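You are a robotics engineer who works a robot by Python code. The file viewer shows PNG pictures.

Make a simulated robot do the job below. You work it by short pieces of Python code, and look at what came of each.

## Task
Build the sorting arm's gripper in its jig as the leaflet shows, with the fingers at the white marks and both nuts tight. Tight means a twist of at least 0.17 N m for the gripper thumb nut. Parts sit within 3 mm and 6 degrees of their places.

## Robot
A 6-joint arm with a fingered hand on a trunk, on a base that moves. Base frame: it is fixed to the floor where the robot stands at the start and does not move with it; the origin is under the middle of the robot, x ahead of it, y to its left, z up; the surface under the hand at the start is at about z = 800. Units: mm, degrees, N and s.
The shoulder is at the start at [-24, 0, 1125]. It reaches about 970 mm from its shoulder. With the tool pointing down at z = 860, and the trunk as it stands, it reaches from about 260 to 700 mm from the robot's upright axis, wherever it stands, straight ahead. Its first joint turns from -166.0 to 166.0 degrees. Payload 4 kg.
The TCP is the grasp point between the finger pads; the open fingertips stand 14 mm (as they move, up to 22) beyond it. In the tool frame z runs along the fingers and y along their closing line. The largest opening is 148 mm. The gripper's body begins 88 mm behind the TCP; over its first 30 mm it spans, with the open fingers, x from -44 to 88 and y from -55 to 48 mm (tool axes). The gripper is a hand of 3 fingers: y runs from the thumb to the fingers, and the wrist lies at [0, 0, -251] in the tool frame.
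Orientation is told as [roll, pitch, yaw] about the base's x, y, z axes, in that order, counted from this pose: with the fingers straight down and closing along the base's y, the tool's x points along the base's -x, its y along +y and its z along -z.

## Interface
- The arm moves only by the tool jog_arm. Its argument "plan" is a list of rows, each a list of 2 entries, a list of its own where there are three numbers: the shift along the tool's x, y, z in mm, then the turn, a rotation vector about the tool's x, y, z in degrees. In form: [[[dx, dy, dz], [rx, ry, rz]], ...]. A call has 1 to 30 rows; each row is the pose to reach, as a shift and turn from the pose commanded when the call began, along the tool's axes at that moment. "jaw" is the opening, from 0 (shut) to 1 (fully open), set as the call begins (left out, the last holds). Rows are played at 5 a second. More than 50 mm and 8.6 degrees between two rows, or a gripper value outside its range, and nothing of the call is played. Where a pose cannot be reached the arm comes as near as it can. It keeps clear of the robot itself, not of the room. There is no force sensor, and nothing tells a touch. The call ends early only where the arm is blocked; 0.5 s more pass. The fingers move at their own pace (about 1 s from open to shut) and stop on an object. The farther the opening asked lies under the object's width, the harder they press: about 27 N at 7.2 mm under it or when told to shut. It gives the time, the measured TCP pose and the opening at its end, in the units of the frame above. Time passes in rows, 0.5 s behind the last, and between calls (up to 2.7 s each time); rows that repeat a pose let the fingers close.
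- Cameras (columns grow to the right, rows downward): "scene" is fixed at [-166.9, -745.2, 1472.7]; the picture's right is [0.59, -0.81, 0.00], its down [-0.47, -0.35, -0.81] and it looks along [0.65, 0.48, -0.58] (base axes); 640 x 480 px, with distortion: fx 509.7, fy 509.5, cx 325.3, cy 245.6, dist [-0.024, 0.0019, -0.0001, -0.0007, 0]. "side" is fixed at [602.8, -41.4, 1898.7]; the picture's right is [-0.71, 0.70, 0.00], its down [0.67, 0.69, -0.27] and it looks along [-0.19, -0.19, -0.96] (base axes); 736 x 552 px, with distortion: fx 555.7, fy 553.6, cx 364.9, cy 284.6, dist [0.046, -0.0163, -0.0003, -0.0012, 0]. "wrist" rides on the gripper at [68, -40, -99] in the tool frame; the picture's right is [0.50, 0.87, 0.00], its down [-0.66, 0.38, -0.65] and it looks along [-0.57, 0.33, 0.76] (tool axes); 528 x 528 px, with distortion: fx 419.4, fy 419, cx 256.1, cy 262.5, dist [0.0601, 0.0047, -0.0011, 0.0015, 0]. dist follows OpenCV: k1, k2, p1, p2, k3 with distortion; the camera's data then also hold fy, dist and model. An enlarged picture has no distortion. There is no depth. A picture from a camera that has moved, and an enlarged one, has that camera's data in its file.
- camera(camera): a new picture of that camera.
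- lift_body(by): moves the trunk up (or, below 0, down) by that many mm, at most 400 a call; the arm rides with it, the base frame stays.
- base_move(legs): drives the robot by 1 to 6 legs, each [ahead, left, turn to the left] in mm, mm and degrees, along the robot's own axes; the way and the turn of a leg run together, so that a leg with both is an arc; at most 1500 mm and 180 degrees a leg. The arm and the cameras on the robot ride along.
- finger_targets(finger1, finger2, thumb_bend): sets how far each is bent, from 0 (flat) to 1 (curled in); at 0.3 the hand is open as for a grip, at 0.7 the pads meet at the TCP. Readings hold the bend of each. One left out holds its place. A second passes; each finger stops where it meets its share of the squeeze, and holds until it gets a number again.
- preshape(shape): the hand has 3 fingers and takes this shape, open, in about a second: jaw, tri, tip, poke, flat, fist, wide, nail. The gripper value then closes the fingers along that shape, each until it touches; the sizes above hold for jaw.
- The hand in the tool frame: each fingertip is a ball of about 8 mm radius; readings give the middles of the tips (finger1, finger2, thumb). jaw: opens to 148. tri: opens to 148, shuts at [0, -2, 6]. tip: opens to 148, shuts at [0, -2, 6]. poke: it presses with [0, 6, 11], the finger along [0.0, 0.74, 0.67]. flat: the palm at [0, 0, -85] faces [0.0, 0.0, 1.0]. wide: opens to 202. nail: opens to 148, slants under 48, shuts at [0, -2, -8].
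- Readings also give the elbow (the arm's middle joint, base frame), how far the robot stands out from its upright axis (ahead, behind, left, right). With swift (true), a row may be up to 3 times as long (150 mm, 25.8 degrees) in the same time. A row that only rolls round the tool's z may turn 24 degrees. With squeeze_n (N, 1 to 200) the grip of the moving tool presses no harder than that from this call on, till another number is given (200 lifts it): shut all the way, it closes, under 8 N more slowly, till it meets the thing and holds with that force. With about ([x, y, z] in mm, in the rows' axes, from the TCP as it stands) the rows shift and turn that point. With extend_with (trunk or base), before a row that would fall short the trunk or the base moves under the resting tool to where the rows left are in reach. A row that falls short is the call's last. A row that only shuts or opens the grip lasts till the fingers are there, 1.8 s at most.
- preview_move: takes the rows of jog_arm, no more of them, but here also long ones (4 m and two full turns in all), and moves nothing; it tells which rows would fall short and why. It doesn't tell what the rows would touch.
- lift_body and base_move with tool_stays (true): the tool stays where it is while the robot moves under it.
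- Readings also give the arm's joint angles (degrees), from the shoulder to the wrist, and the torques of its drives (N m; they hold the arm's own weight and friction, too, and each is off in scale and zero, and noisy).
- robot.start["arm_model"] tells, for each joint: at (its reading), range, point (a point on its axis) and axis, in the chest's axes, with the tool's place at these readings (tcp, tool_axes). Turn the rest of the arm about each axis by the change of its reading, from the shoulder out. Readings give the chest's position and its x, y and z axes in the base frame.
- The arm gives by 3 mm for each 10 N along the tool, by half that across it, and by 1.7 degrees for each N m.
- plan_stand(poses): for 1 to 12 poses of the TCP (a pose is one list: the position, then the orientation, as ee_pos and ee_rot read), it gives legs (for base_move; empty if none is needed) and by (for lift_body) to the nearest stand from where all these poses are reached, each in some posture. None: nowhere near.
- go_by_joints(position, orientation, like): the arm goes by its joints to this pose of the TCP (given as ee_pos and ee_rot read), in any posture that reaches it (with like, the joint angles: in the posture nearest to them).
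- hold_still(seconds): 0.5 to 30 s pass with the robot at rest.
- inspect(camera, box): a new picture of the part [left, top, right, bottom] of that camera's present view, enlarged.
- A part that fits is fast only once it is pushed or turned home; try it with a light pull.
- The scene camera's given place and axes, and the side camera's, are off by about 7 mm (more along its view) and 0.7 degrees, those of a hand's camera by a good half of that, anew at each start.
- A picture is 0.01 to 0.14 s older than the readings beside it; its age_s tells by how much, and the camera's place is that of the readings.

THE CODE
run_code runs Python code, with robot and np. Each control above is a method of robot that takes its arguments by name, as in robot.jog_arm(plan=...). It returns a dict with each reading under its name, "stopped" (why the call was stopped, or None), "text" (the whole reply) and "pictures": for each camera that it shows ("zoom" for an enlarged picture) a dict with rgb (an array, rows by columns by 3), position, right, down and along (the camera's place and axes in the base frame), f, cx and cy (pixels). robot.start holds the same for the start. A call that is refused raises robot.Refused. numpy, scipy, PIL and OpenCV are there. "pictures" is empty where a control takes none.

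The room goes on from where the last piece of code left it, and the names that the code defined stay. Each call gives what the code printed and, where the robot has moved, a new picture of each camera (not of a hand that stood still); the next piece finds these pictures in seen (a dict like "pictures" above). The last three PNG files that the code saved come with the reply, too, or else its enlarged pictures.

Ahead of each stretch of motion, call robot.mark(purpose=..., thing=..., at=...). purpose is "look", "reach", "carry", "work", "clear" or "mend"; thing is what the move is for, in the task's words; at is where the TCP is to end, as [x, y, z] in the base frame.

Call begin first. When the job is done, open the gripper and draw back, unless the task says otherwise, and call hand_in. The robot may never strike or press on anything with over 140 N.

Request:
begin()

```text
The code runs in /workdir/runs/start0.
clock: 0.0
ee_pos: [333.7, -89.5, 1088.7]
ee_rot: [0.0, 0.0, 0.0]
finger_gap: 147.8
shape: jaw
bend: [0.3, 0.3, 0.3]
fingertips: [[71.2, 41.8, 6.4], [-71.5, 41.0, 6.2], [-0.3, -82.4, 5.1]]
joint angles: [15.4, -4.2, 0.0, 119.9, 2.4, 57.0, -106.6]
joint torques: [1.05, -9.64, 0.3, -5.85, -0.05, 0.24, -0.01]
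elbow: [36.1, -3.6, 1495.0]
trunk travel left (down, up): [-275.0, 42.0]
robot x, y, heading: [1.9, -3.8, -0.0]
stands out: [416.0, 278.0, 351.0, 260.0]
chest position: [-54.1, 0.8, 1129.0]
chest axes: [[0.9912, 0.0, -0.1322], [0.0, 1.0, 0.0], [0.1322, 0.0, 0.9912]]
at 0 s; pictures: scene, wrist, side
```

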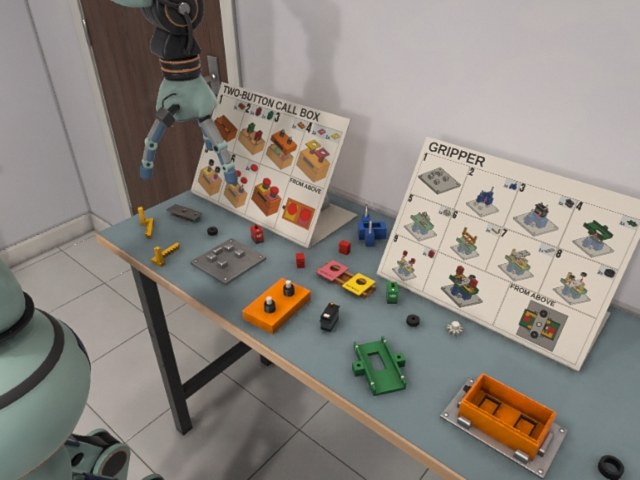

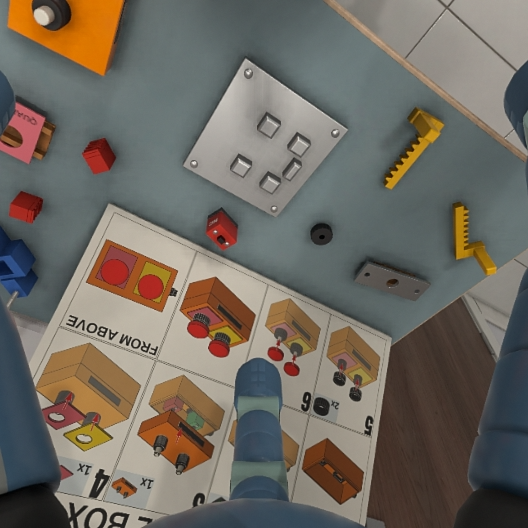

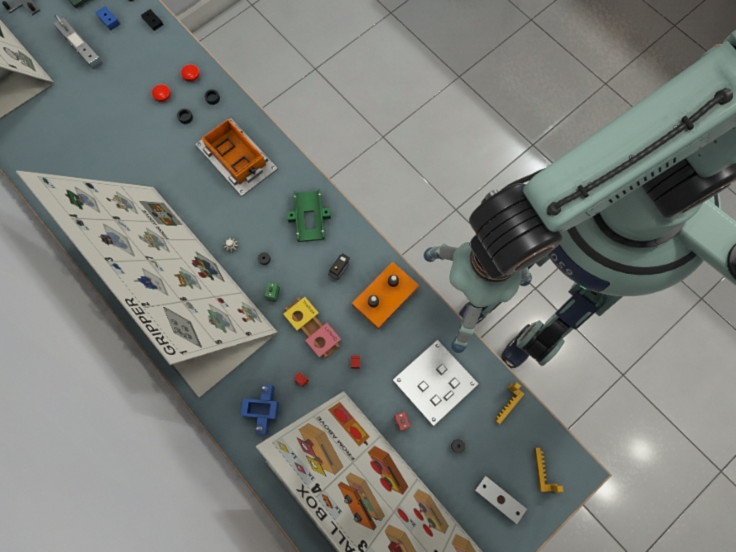

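```python
from PIL import Image
import cv2, json
def save(p,name,scale=1):
    im=Image.fromarray(p['rgb'] if isinstance(p,dict) else p)
    if scale!=1: im=im.resize((int(im.width*scale),int(im.height*scale)),Image.LANCZOS)
    im.save(name)
r=robot.inspect(camera='scene',box=[370,125,640,375])
print(r['text']); print({k:(v.shape if k=='rgb' else v) for k,v in r['pictures']['zoom'].items()})
save(r['pictures']['zoom'],'a.png')
print(robot.start.keys()); print(robot.start['arm_model'])
```

```text
1.90 times; it has an f, cx and cy of its own
{'position': array([-166.9, -745.2, 1472.7]), 'right': array([ 0.5928, -0.8054,  0.    ]), 'down': array([-0.4708, -0.3466, -0.8113]), 'along': array([ 0.6534,  0.4809, -0.5846]), 'f': 967.1, 'cx': 7.1, 'cy': 231.3, 'age_s': 0.045, 'rgb': (480, 640, 3)}
dict_keys(['stopped', 'text', 'clock', 'ee_pos', 'ee_rot', 'finger_gap', 'shape', 'bend', 'fingertips', 'joint angles', 'joint torques', 'elbow', 'trunk travel left (down, up)', 'robot x, y, heading', 'stands out', 'chest position', 'chest axes', 'pictures', 'arm_model'])
{'at': [15.4, -4.16, 0.0, 119.87, 2.4, 56.98, -106.58], 'range': [[-164.0, 164.0], [-84.0, 118.0], [0.0, 0.0], [2.0, 147.0], [-164.0, 164.0], [-115.0, 115.0], [-172.0, 172.0]], 'point': [[30.0, 0.0, -167.5], [30.0, 0.0, 0.0], [22.2, 2.2, 112.0], [40.4, -2.9, 376.2], [152.4, -33.7, 362.4], [356.5, -89.9, 260.5], [365.8, -89.9, 191.1]], 'axis': [[0.0, 0.0, -1.0], [0.2655, 0.9641, 0.0], [0.0, 0.0, 0.0], [0.2655, 0.9641, 0.0], [0.8687, -0.2392, -0.4338], [0.2828, 0.9584, 0.0377], [0.1322, 0.0, -0.9912]], 'slides': [False, False, False, False, False, False, False], 'tcp': [389.6, -89.9, 12.0], 'tool_axes': [[-0.9912, -0.0001, -0.1322], [-0.0001, 1.0, 0.0], [0.1322, 0.0, -0.9912]]}
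at 0 s; pictures: a.png
```

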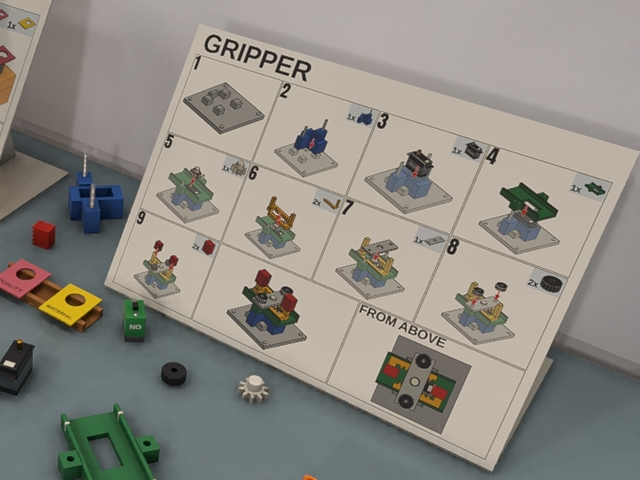

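```python
def zoom(cam,box,name=None):
    r=robot.inspect(camera=cam,box=[int(round(b)) for b in box])
    p=r['pictures']['zoom']
    if name: save(p,name)
    return p
zoom('scene',[405,145,525,235],'a.png')
zoom('scene',[505,175,625,265],'b.png')
zoom('scene',[385,200,505,290],'c.png')
```

```text
at 0 s; pictures: a.png, b.png, c.png
```

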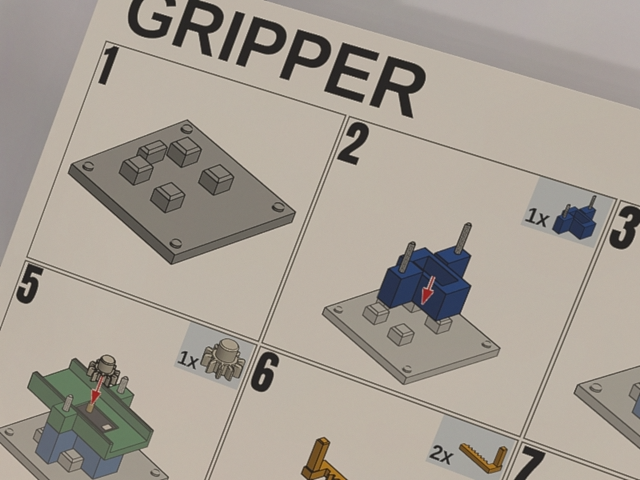

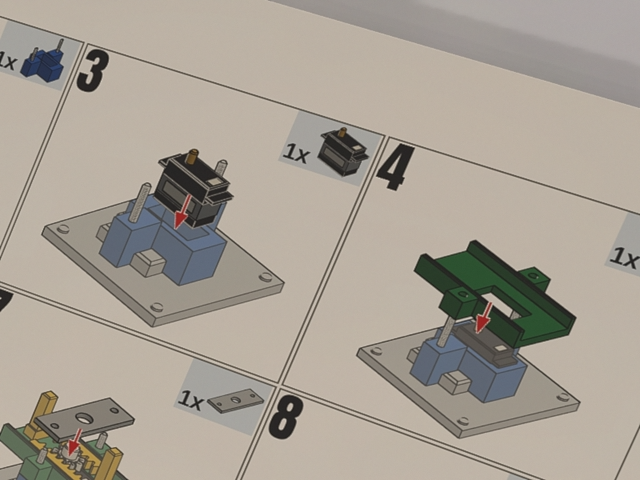

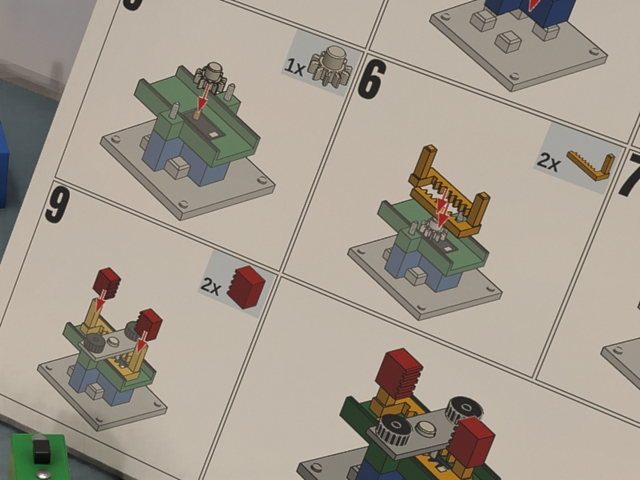

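```python
zoom('scene',[490,225,610,315],'a.png')
zoom('scene',[500,285,580,355],'b.png')
zoom('scene',[425,250,505,315],'c.png')
```

```text
at 0 s; pictures: a.png, b.png, c.png
```

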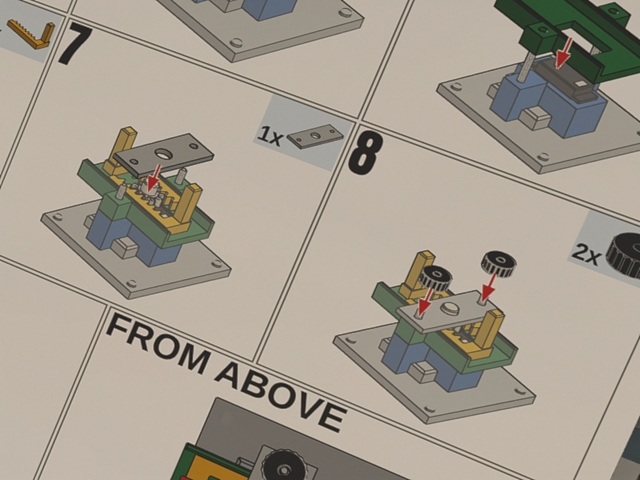

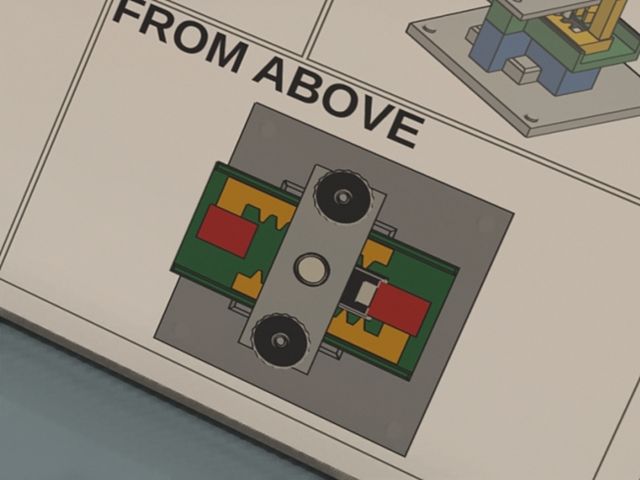

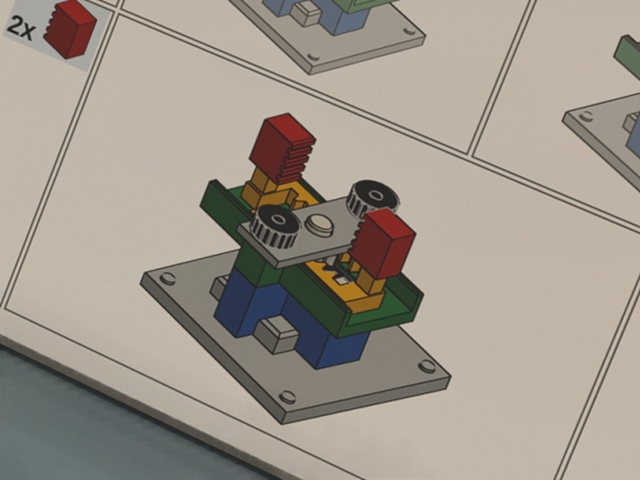

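```python
Z={}
Z['w_jig']=zoom('wrist',[175,50,355,230],'a.png')
Z['w_racks']=zoom('wrist',[340,95,520,305],'b.png')
Z['w_left']=zoom('wrist',[0,120,180,320],'c.png')
```

```text
at 0 s; pictures: a.png, b.png, c.png
```

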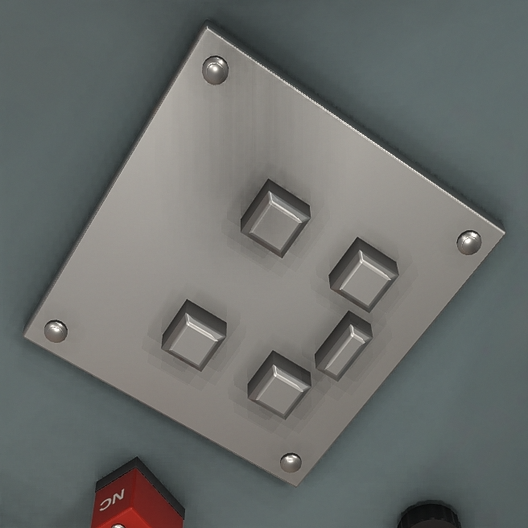

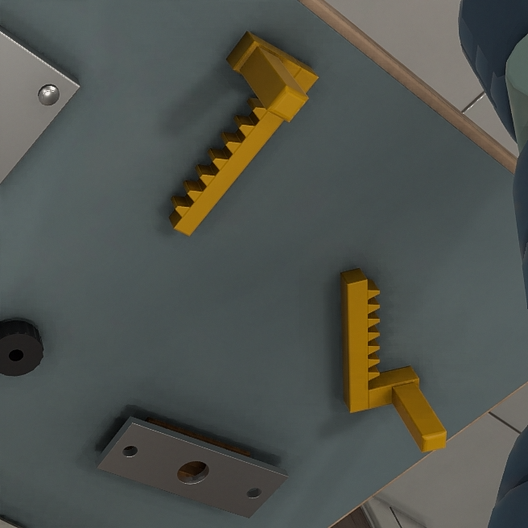

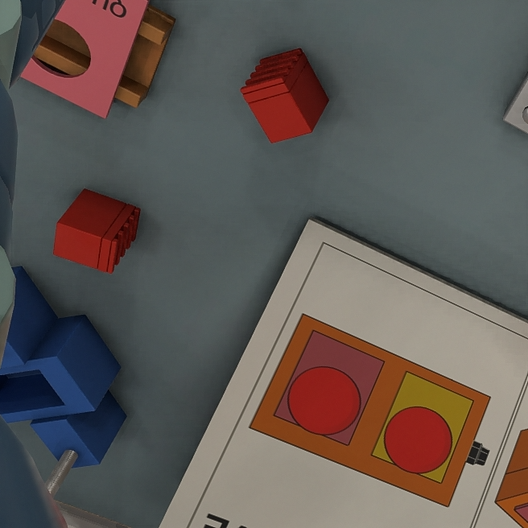

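```python
Z['s_jig']=zoom('side',[375,330,505,435],'a.png')
Z['s_green']=zoom('side',[215,175,365,290],'b.png')
Z['s_blue']=zoom('side',[230,340,380,445],'c.png')
```

```text
at 0 s; pictures: a.png, b.png, c.png
```

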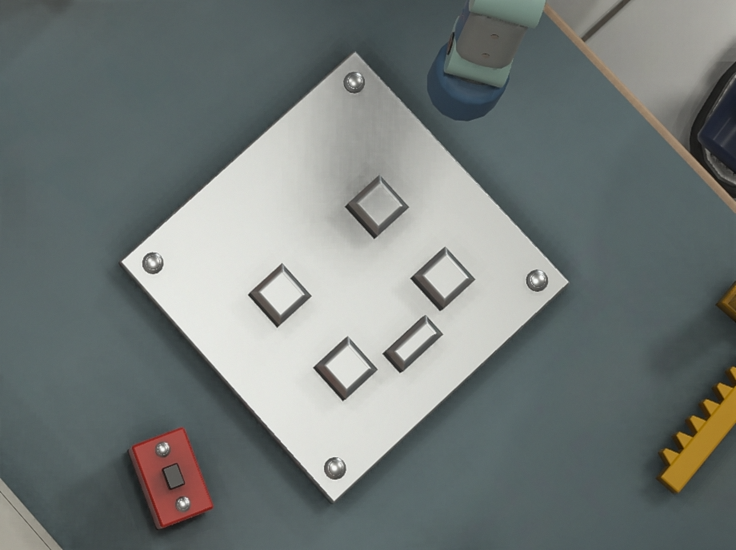

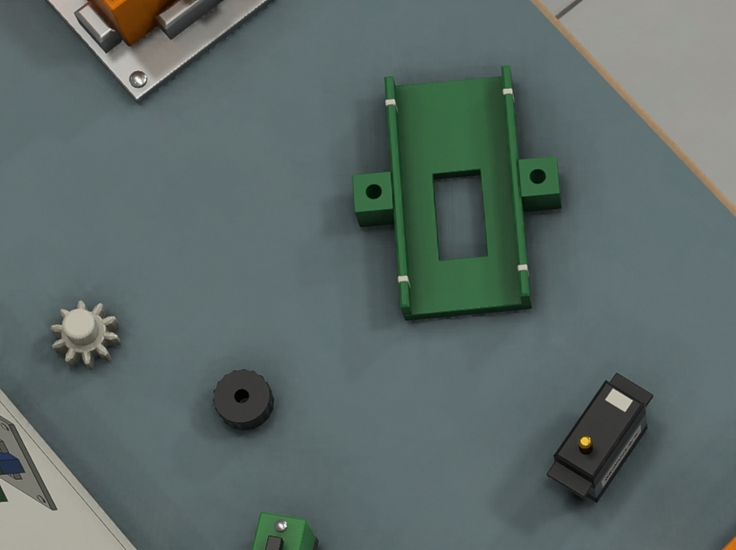

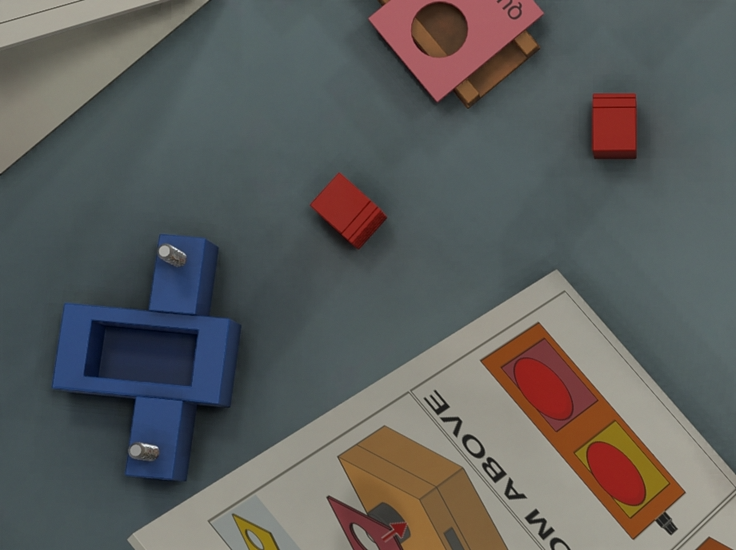

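```python
Z['c_green']=zoom('scene',[310,290,470,410],'a.png')
Z['c_blue']=zoom('scene',[285,190,405,280],'b.png')
Z['c_jig']=zoom('scene',[125,195,275,295],'c.png')
```

```text
at 0 s; pictures: a.png, b.png, c.png
```

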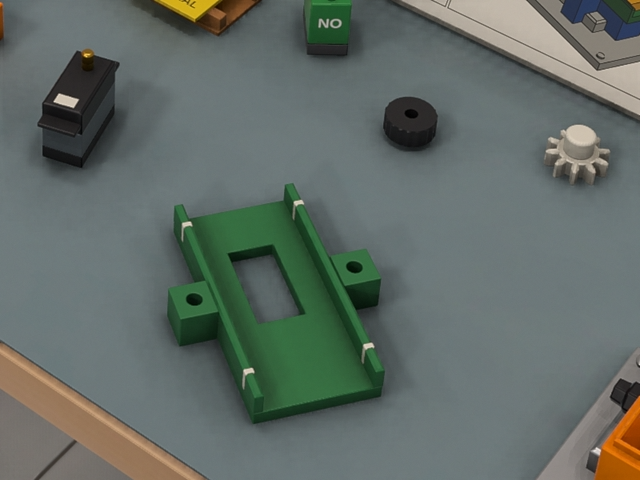

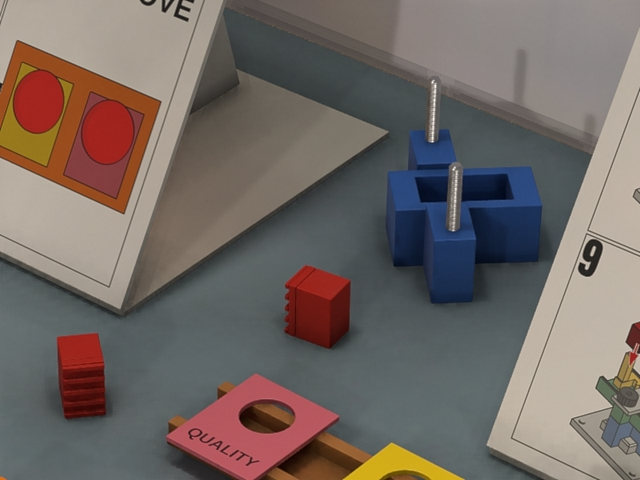

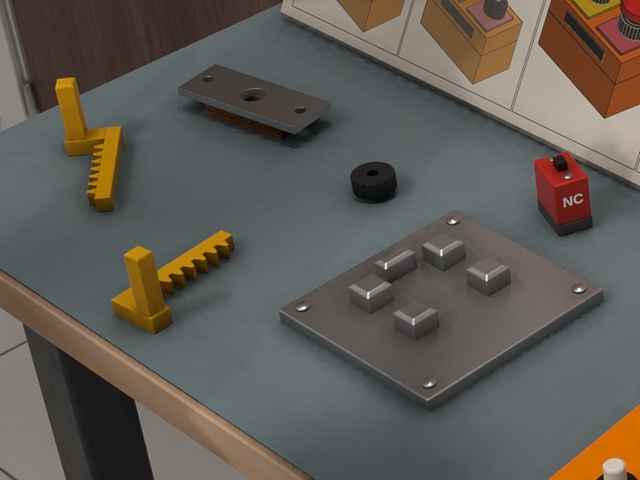

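```python
from scipy.spatial.transform import Rotation as Rot
from scipy.optimize import least_squares
np.set_printoptions(precision=2,suppress=True,linewidth=160)
S0=robot.start['pictures']
for k,v in S0.items(): print(k,{a:(b.shape if a=='rgb' else b) for a,b in v.items()})
for k,v in Z.items(): print(k,{a:(b.shape if a=='rgb' else b) for a,b in v.items() if a in('f','cx','cy','rgb','position','along')})
def camR(p):
    M=np.array([p['right'],p['down'],p['along']],float)
    U,_,Vt=np.linalg.svd(M); return U@Vt
def ray0(p,u,v):
    if 'dist' in p and p['dist'] is not None:
        K=np.array([[p['f'],0,p['cx']],[0,p.get('fy',p['f']),p['cy']],[0,0,1]])
        x,y=cv2.undistortPoints(np.array([[[u,v]]],float),K,np.array(p['dist'],float))[0,0]
    else: x,y=(u-p['cx'])/p['f'],(v-p['cy'])/p['f']
    d=camR(p).T@np.array([x,y,1]); return np.array(p['position'],float),d/np.linalg.norm(d)
def onz0(p,u,v,z):
    o,d=ray0(p,u,v); return o+d*(z-o[2])/d[2]
for n,(u,v) in dict(jig=(436,382),blue=(260,409),servo=(340,266),green=(309,216),pinion=(231,244),nut1=(264,259),nut2=(458,446),rack1=(510,403),rack2=(546,475),cover=(501,499),pad1=(355,362),pad2=(301,380)).items():
    print(n,onz0(S0['side'],u,v,810))
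```

```text
scene {'position': array([-166.9, -745.2, 1472.7]), 'right': array([ 0.59, -0.81,  0.  ]), 'down': array([-0.47, -0.35, -0.81]), 'along': array([ 0.65,  0.48, -0.58]), 'f': 509.7, 'cx': 325.3, 'cy': 245.6, 'fy': 509.5, 'dist': array([-0.02,  0.  , -0.  , -0.  ,  0.  ]), 'model': 'radial', 'age_s': 0.045, 'rgb': (480, 640, 3)}
wrist {'position': array([ 265.4, -129.1, 1188.1]), 'right': array([-0.5 ,  0.87,  0.  ]), 'down': array([0.66, 0.38, 0.65]), 'along': array([ 0.57,  0.33, -0.76]), 'f': 419.4, 'cx': 256.1, 'cy': 262.5, 'fy': 419.0, 'dist': array([ 0.06,  0.  , -0.  ,  0.  ,  0.  ]), 'model': 'radial', 'age_s': 0.014, 'rgb': (528, 528, 3)}
side {'position': array([ 602.8,  -41.4, 1898.7]), 'right': array([-0.71,  0.7 ,  0.  ]), 'down': array([ 0.67,  0.69, -0.27]), 'along': array([-0.19, -0.19, -0.96]), 'f': 555.7, 'cx': 364.9, 'cy': 284.6, 'fy': 553.6, 'dist': array([ 0.05, -0.02, -0.  , -0.  ,  0.  ]), 'model': 'radial', 'age_s': 0.037, 'rgb': (552, 736, 3)}
w_jig {'position': array([ 265.4, -129.1, 1188.1]), 'along': array([ 0.57,  0.33, -0.76]), 'f': 1234.6, 'cx': 238.1, 'cy': 619.3, 'rgb': (528, 528, 3)}
w_racks {'position': array([ 265.4, -129.1, 1188.1]), 'along': array([ 0.57,  0.33, -0.76]), 'f': 1065.7, 'cx': -150.7, 'cy': 420.1, 'rgb': (528, 528, 3)}
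w_left {'position': array([ 265.4, -129.1, 1188.1]), 'along': array([ 0.57,  0.33, -0.76]), 'f': 1114.2, 'cx': 697.6, 'cy': 375.2, 'rgb': (528, 528, 3)}
s_jig {'position': array([ 602.8,  -41.4, 1898.7]), 'along': array([-0.19, -0.19, -0.96]), 'f': 2912.9, 'cx': -25.0, 'cy': -238.5, 'rgb': (550, 736, 3)}
s_green {'position': array([ 602.8,  -41.4, 1898.7]), 'along': array([-0.19, -0.19, -0.96]), 'f': 2654.2, 'cx': 723.9, 'cy': 524.3, 'rgb': (550, 736, 3)}
s_blue {'position': array([ 602.8,  -41.4, 1898.7]), 'along': array([-0.19, -0.19, -0.96]), 'f': 2735.8, 'cx': 661.5, 'cy': -256.3, 'rgb': (550, 736, 3)}
c_green {'position': array([-166.9, -745.2, 1472.7]), 'along': array([ 0.65,  0.48, -0.58]), 'f': 2025.0, 'cx': 61.3, 'cy': -176.7, 'rgb': (480, 640, 3)}
c_blue {'position': array([-166.9, -745.2, 1472.7]), 'along': array([ 0.65,  0.48, -0.58]), 'f': 2714.5, 'cx': 214.7, 'cy': 296.5, 'rgb': (480, 640, 3)}
c_jig {'position': array([-166.9, -745.2, 1472.7]), 'along': array([ 0.65,  0.48, -0.58]), 'f': 2165.1, 'cx': 853.5, 'cy': 242.4, 'rgb': (480, 640, 3)}
jig [425.97 -24.66 810.  ]
blue [ 702.24 -225.35  810.  ]
servo [ 394.58 -325.88  810.  ]
green [ 364.23 -451.67  810.  ]
pinion [ 522.25 -518.7   810.  ]
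nut1 [ 495.57 -446.46  810.  ]
nut2 [483.    85.76 810.  ]
rack1 [353.96 101.59 810.  ]
rack2 [404.86 233.32 810.  ]
cover [495.1  203.04 810.  ]
pad1 [ 510.75 -162.47  810.  ]
pad2 [ 609.6  -210.88  810.  ]
at 0 s; pictures: none, as the robot has not moved
```

```python
def proj0(p,X):
    X=np.atleast_2d(np.array(X,float))
    c=(X-np.array(p['position']))@camR(p).T
    x,y=c[:,0]/c[:,2],c[:,1]/c[:,2]
    if p.get('dist') is not None:
        k1,k2,p1,p2,k3=p['dist']; r2=x*x+y*y; q=1+k1*r2+k2*r2**2+k3*r2**3
        x,y=x*q+2*p1*x*y+p2*(r2+2*x*x), y*q+p1*(r2+2*y*y)+2*p2*x*y
    return np.c_[p['f']*x+p['cx'],p.get('fy',p['f'])*y+p['cy']]
SZ={'scene':(640,480),'side':(736,552),'wrist':(528,528)}
def zat(cam,u,v,k=6,name=None):
    W,H=SZ[cam]; w,h=W/k/2/1.05,H/k/2/1.05
    u=min(max(u,w),W-w); v=min(max(v,h),H-h)
    return zoom(cam,[u-w,v-h,u+w,v+h],name)
def grid(p,name,box=None,s=2,step=50,pts=None):
    im=p['rgb'] if isinstance(p,dict) else p
    if box is None: box=[0,0,im.shape[1],im.shape[0]]
    l,t,r,b=box
    c=cv2.resize(np.ascontiguousarray(im[t:b,l:r]),None,fx=s,fy=s,interpolation=cv2.INTER_CUBIC)
    for x in range((l//step+1)*step,r,step):
        X=int((x-l+.5)*s); cv2.line(c,(X,0),(X,8),(255,255,0),1); cv2.putText(c,str(x),(X-12,20),0,0.4,(255,255,0),1)
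    for y in range((t//step+1)*step,b,step):
        Y=int((y-t+.5)*s); cv2.line(c,(0,Y),(8,Y),(255,255,0),1); cv2.putText(c,str(y),(10,Y+4),0,0.4,(255,255,0),1)
    if pts is not None:
        for q in pts:
            cv2.circle(c,(int(round((q[0]-l+.5)*s-.5)),int(round((q[1]-t+.5)*s-.5))),2,(255,0,255),-1)
    Image.fromarray(c).save(name)
Z['s_blue']=zat('side',260,409,8); Z['c_blue']=zat('scene',372,228,8)
save(Z['s_blue'],'a.png'); save(Z['c_blue'],'b.png')
print(Z['s_blue']['f'],Z['c_blue']['f'])
print(robot.plan_stand(poses=[[702,-225,830,0,0,0],[522,-519,815,0,0,0],[405,233,830,0,0,0],[426,-25,900,0,0,0],[495,203,815,0,0,0]]))
```

```text
4631.4 4209.9
{'stopped': None, 'text': 'legs: [[150.0, -150.0, 0.0]]\nby: 0.0', 'legs': [[150.0, -150.0, 0.0]], 'by': 0.0, 'pictures': {}}
at 0 s; pictures: scene, wrist, side, a.png, b.png
```

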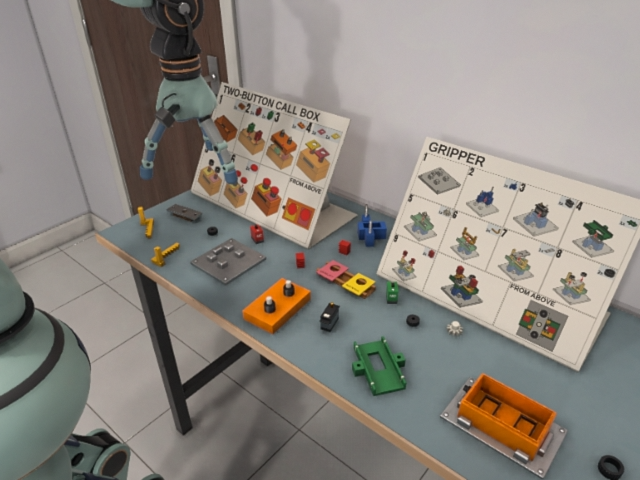

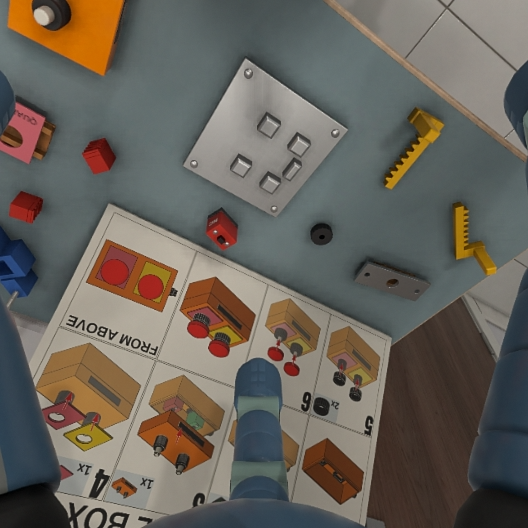

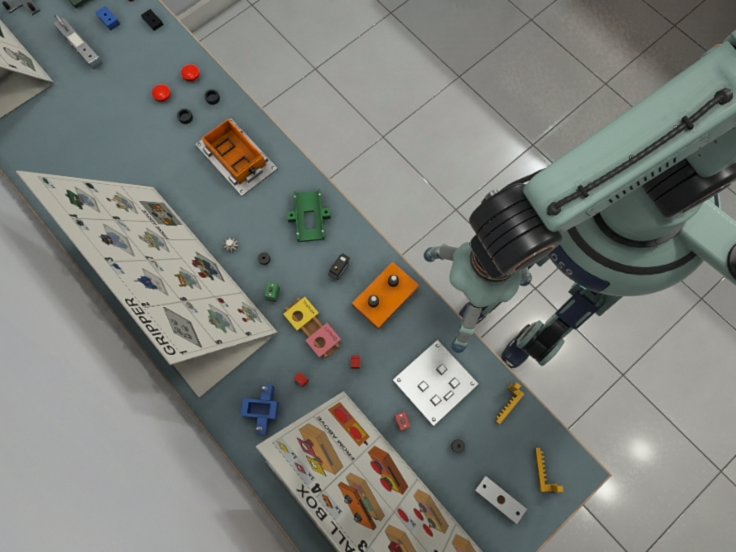

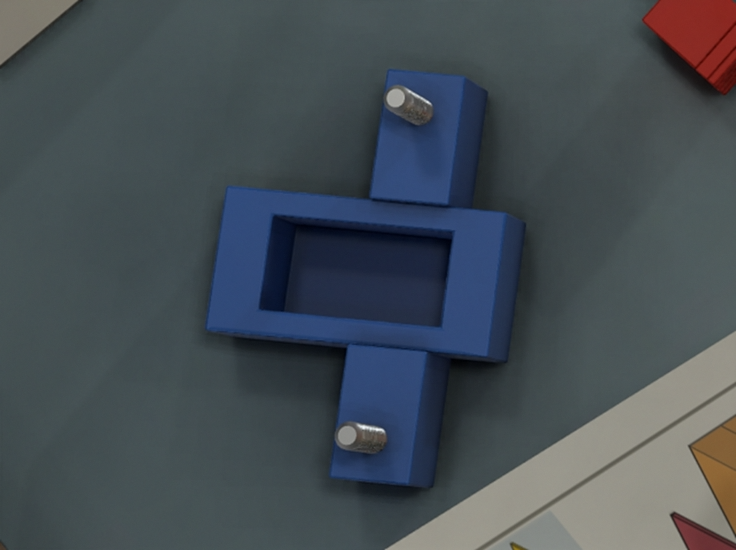

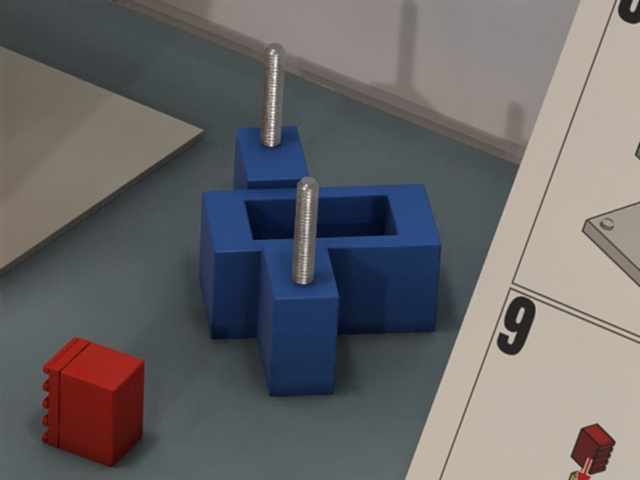

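```python
Z['s_jig']=zat('side',436,382,5.8); Z['c_jig']=zat('scene',229,260,6.5)
Z['s_servo']=zat('side',340,266,10); Z['c_servo']=zat('scene',330,317,10)
def pair(a,b,name):
    A=a['rgb'] if isinstance(a,dict) else a;B=b['rgb'] if isinstance(b,dict) else b
    h=max(A.shape[0],B.shape[0]); im=np.zeros((h,A.shape[1]+B.shape[1],3),np.uint8)
    im[:A.shape[0],:A.shape[1]]=A; im[:B.shape[0],A.shape[1]:]=B; save(im,name)
save(Z['c_jig'],'a.png'); save(Z['s_servo'],'b.png'); save(Z['c_servo'],'c.png')
```

```text
at 0 s; pictures: a.png, b.png, c.png
```

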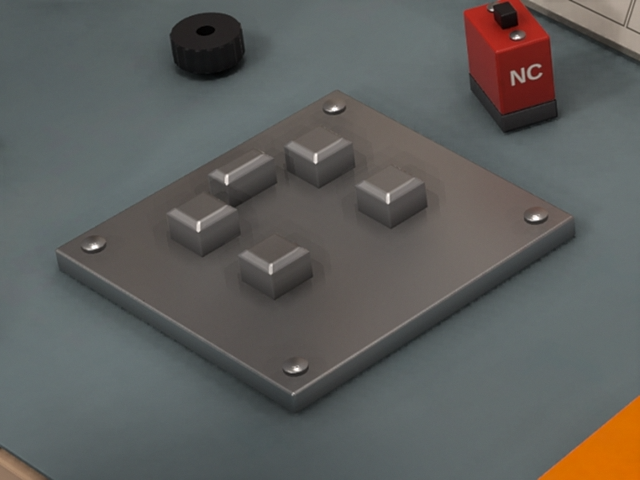

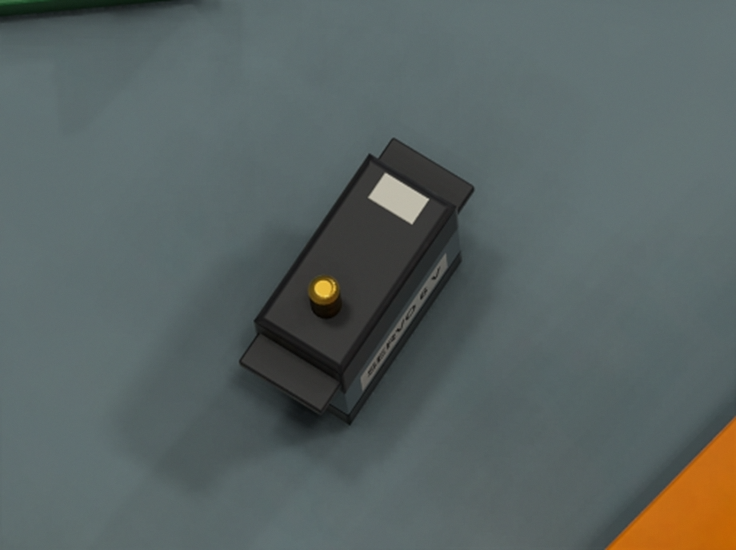

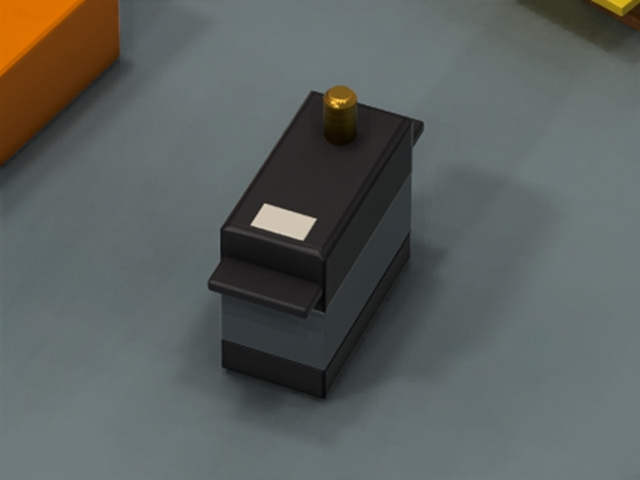

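```python
Z['s_green']=zat('side',309,216,8); Z['c_green']=zat('scene',379,367,6.5)
Z['s_pin']=zat('side',231,244,16); Z['c_pin']=zat('scene',455,328,16)
save(Z['s_green'],'a.png'); save(Z['c_green'],'b.png'); pair(Z['s_pin'],Z['c_pin'],'c.png')
```

```text
at 0 s; pictures: a.png, b.png, c.png
```

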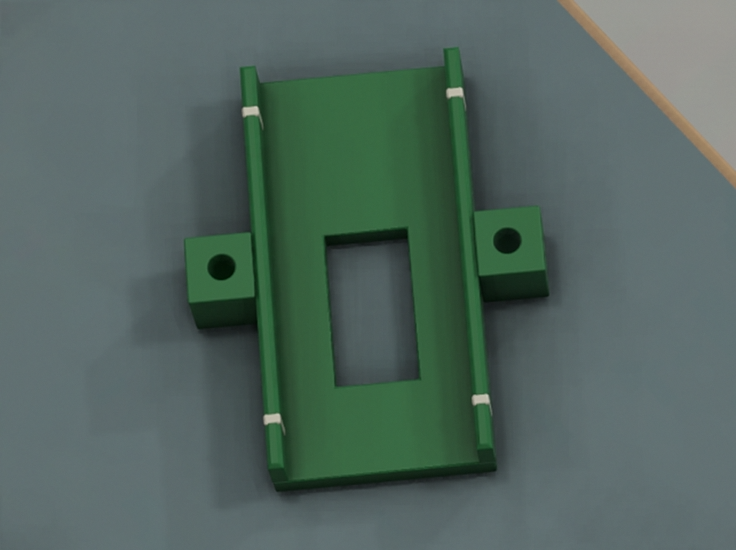

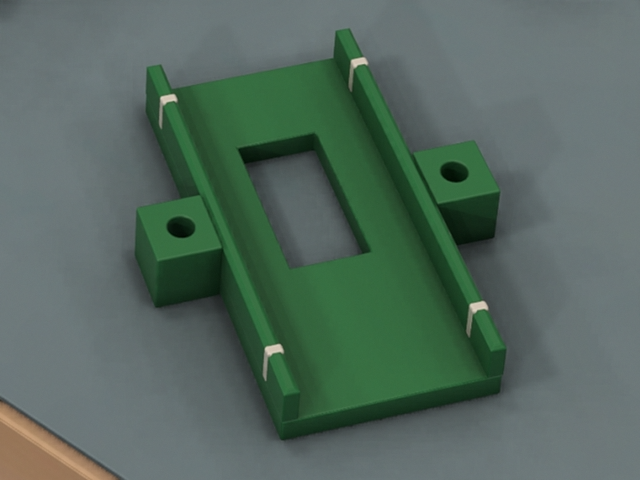

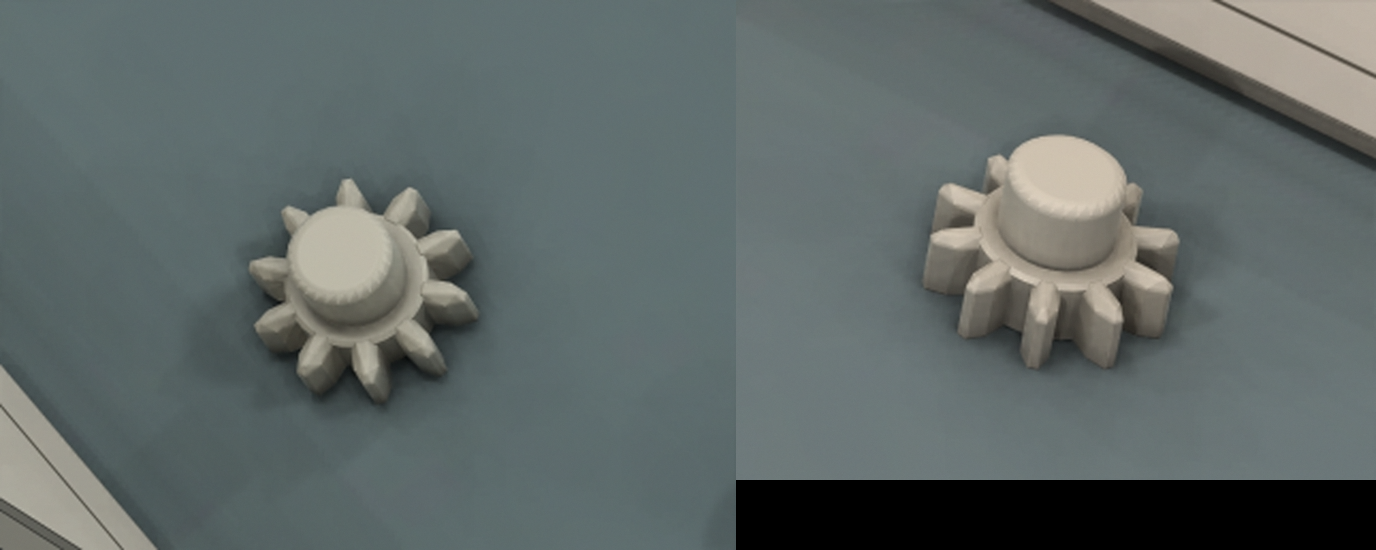

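```python
Z['s_r1']=zat('side',510,403,9); Z['c_r1']=zat('scene',165,254,12)
Z['s_r2']=zat('side',548,471,9); Z['c_r2']=zat('scene',146,222,12)
Z['s_cov']=zat('side',501,499,9); Z['c_cov']=zat('scene',184,213,12)
pair(Z['s_r1'],Z['c_r1'],'a.png'); pair(Z['s_r2'],Z['c_r2'],'b.png'); pair(Z['s_cov'],Z['c_cov'],'c.png')
```

```text
at 0 s; pictures: a.png, b.png, c.png
```

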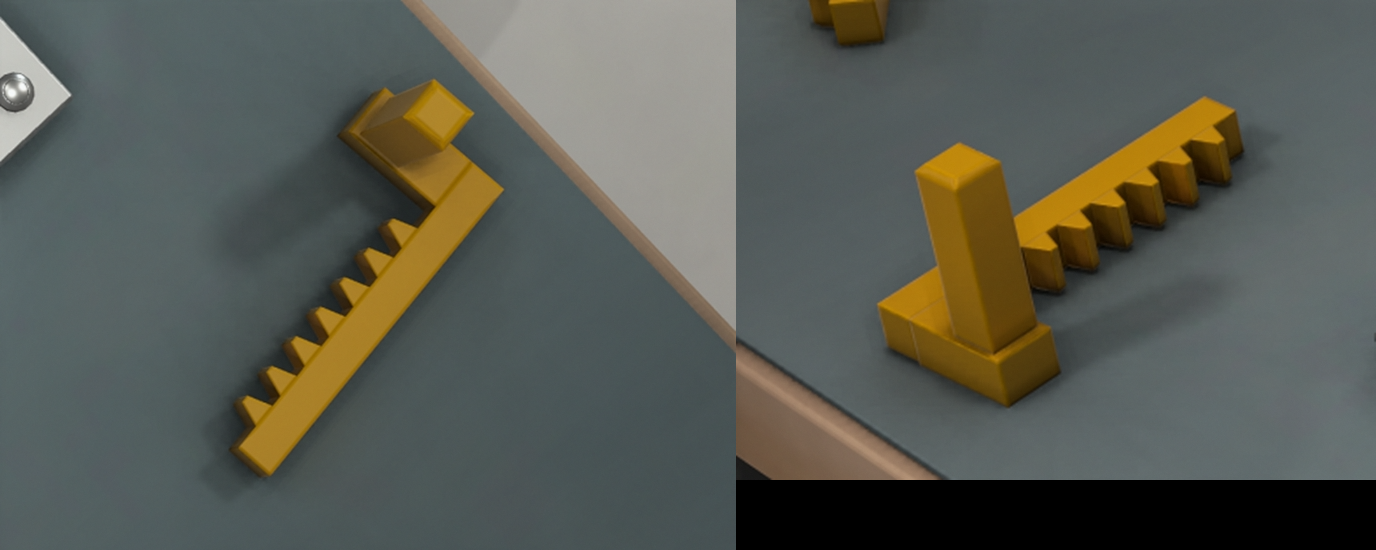

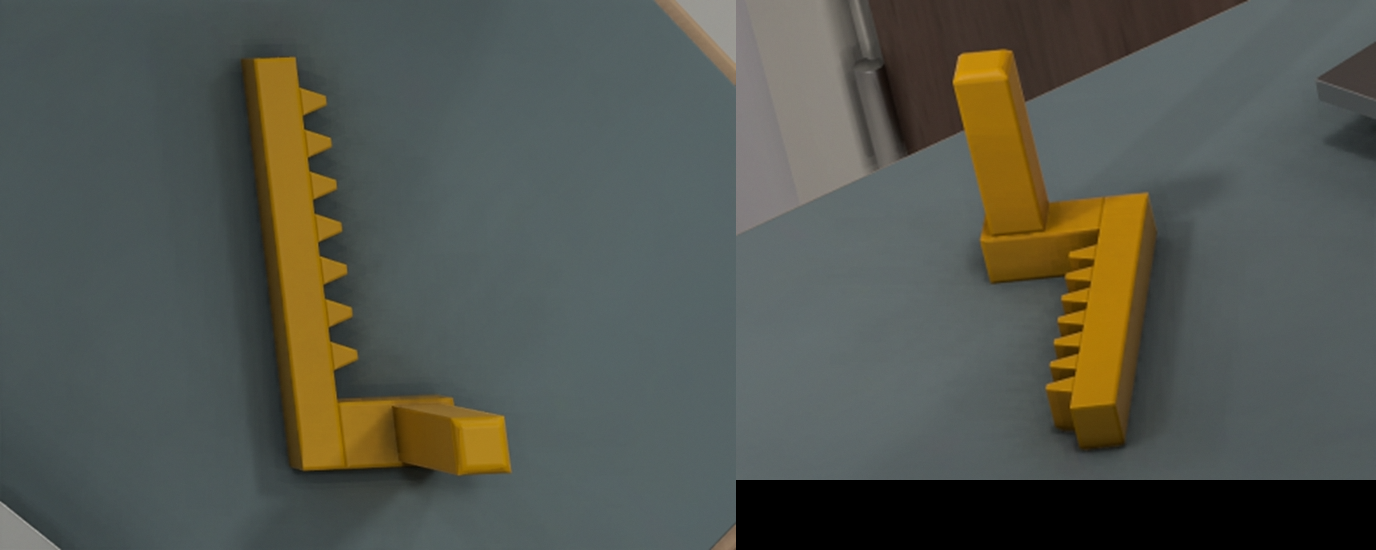

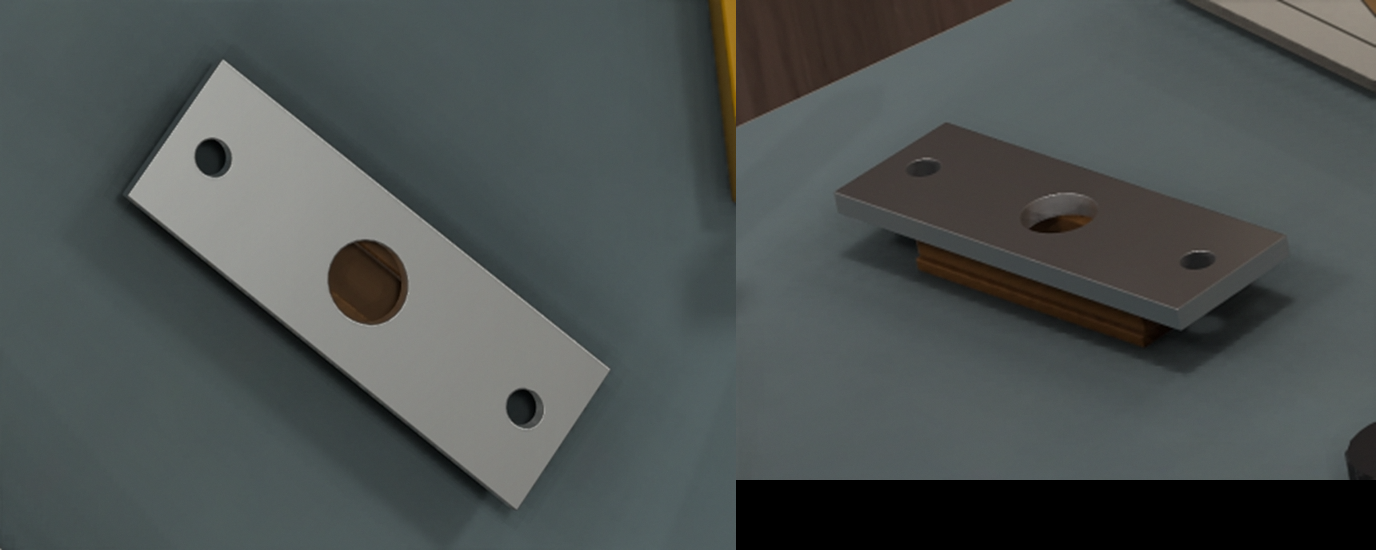

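```python
Z['s_p1']=zat('side',355,362,16); Z['c_p1']=zat('scene',300,260,16)
Z['s_p2']=zat('side',301,380,16); Z['c_p2']=zat('scene',345,247,16)
Z['s_n1']=zat('side',264,259,16); Z['c_n1']=zat('scene',413,320,16)
Z['s_n2']=zat('side',458,446,16); Z['c_n2']=zat('scene',212,231,16)
def mosaic(ps,name,ncol=2,scale=1):
    ims=[p['rgb'] if isinstance(p,dict) else p for p in ps]
    h=max(i.shape[0] for i in ims); w=max(i.shape[1] for i in ims); nr=(len(ims)+ncol-1)//ncol
    M=np.zeros((nr*h,ncol*w,3),np.uint8)
    for k,i in enumerate(ims): M[(k//ncol)*h:(k//ncol)*h+i.shape[0],(k%ncol)*w:(k%ncol)*w+i.shape[1]]=i
    save(M,name,scale)
mosaic([Z['s_p1'],Z['c_p1'],Z['s_p2'],Z['c_p2']],'a.png')
mosaic([Z['s_n1'],Z['c_n1'],Z['s_n2'],Z['c_n2']],'b.png')
Z['c_hand']=zoom('scene',[110,50,270,195],'c.png')
```

```text
at 0 s; pictures: a.png, b.png, c.png
```

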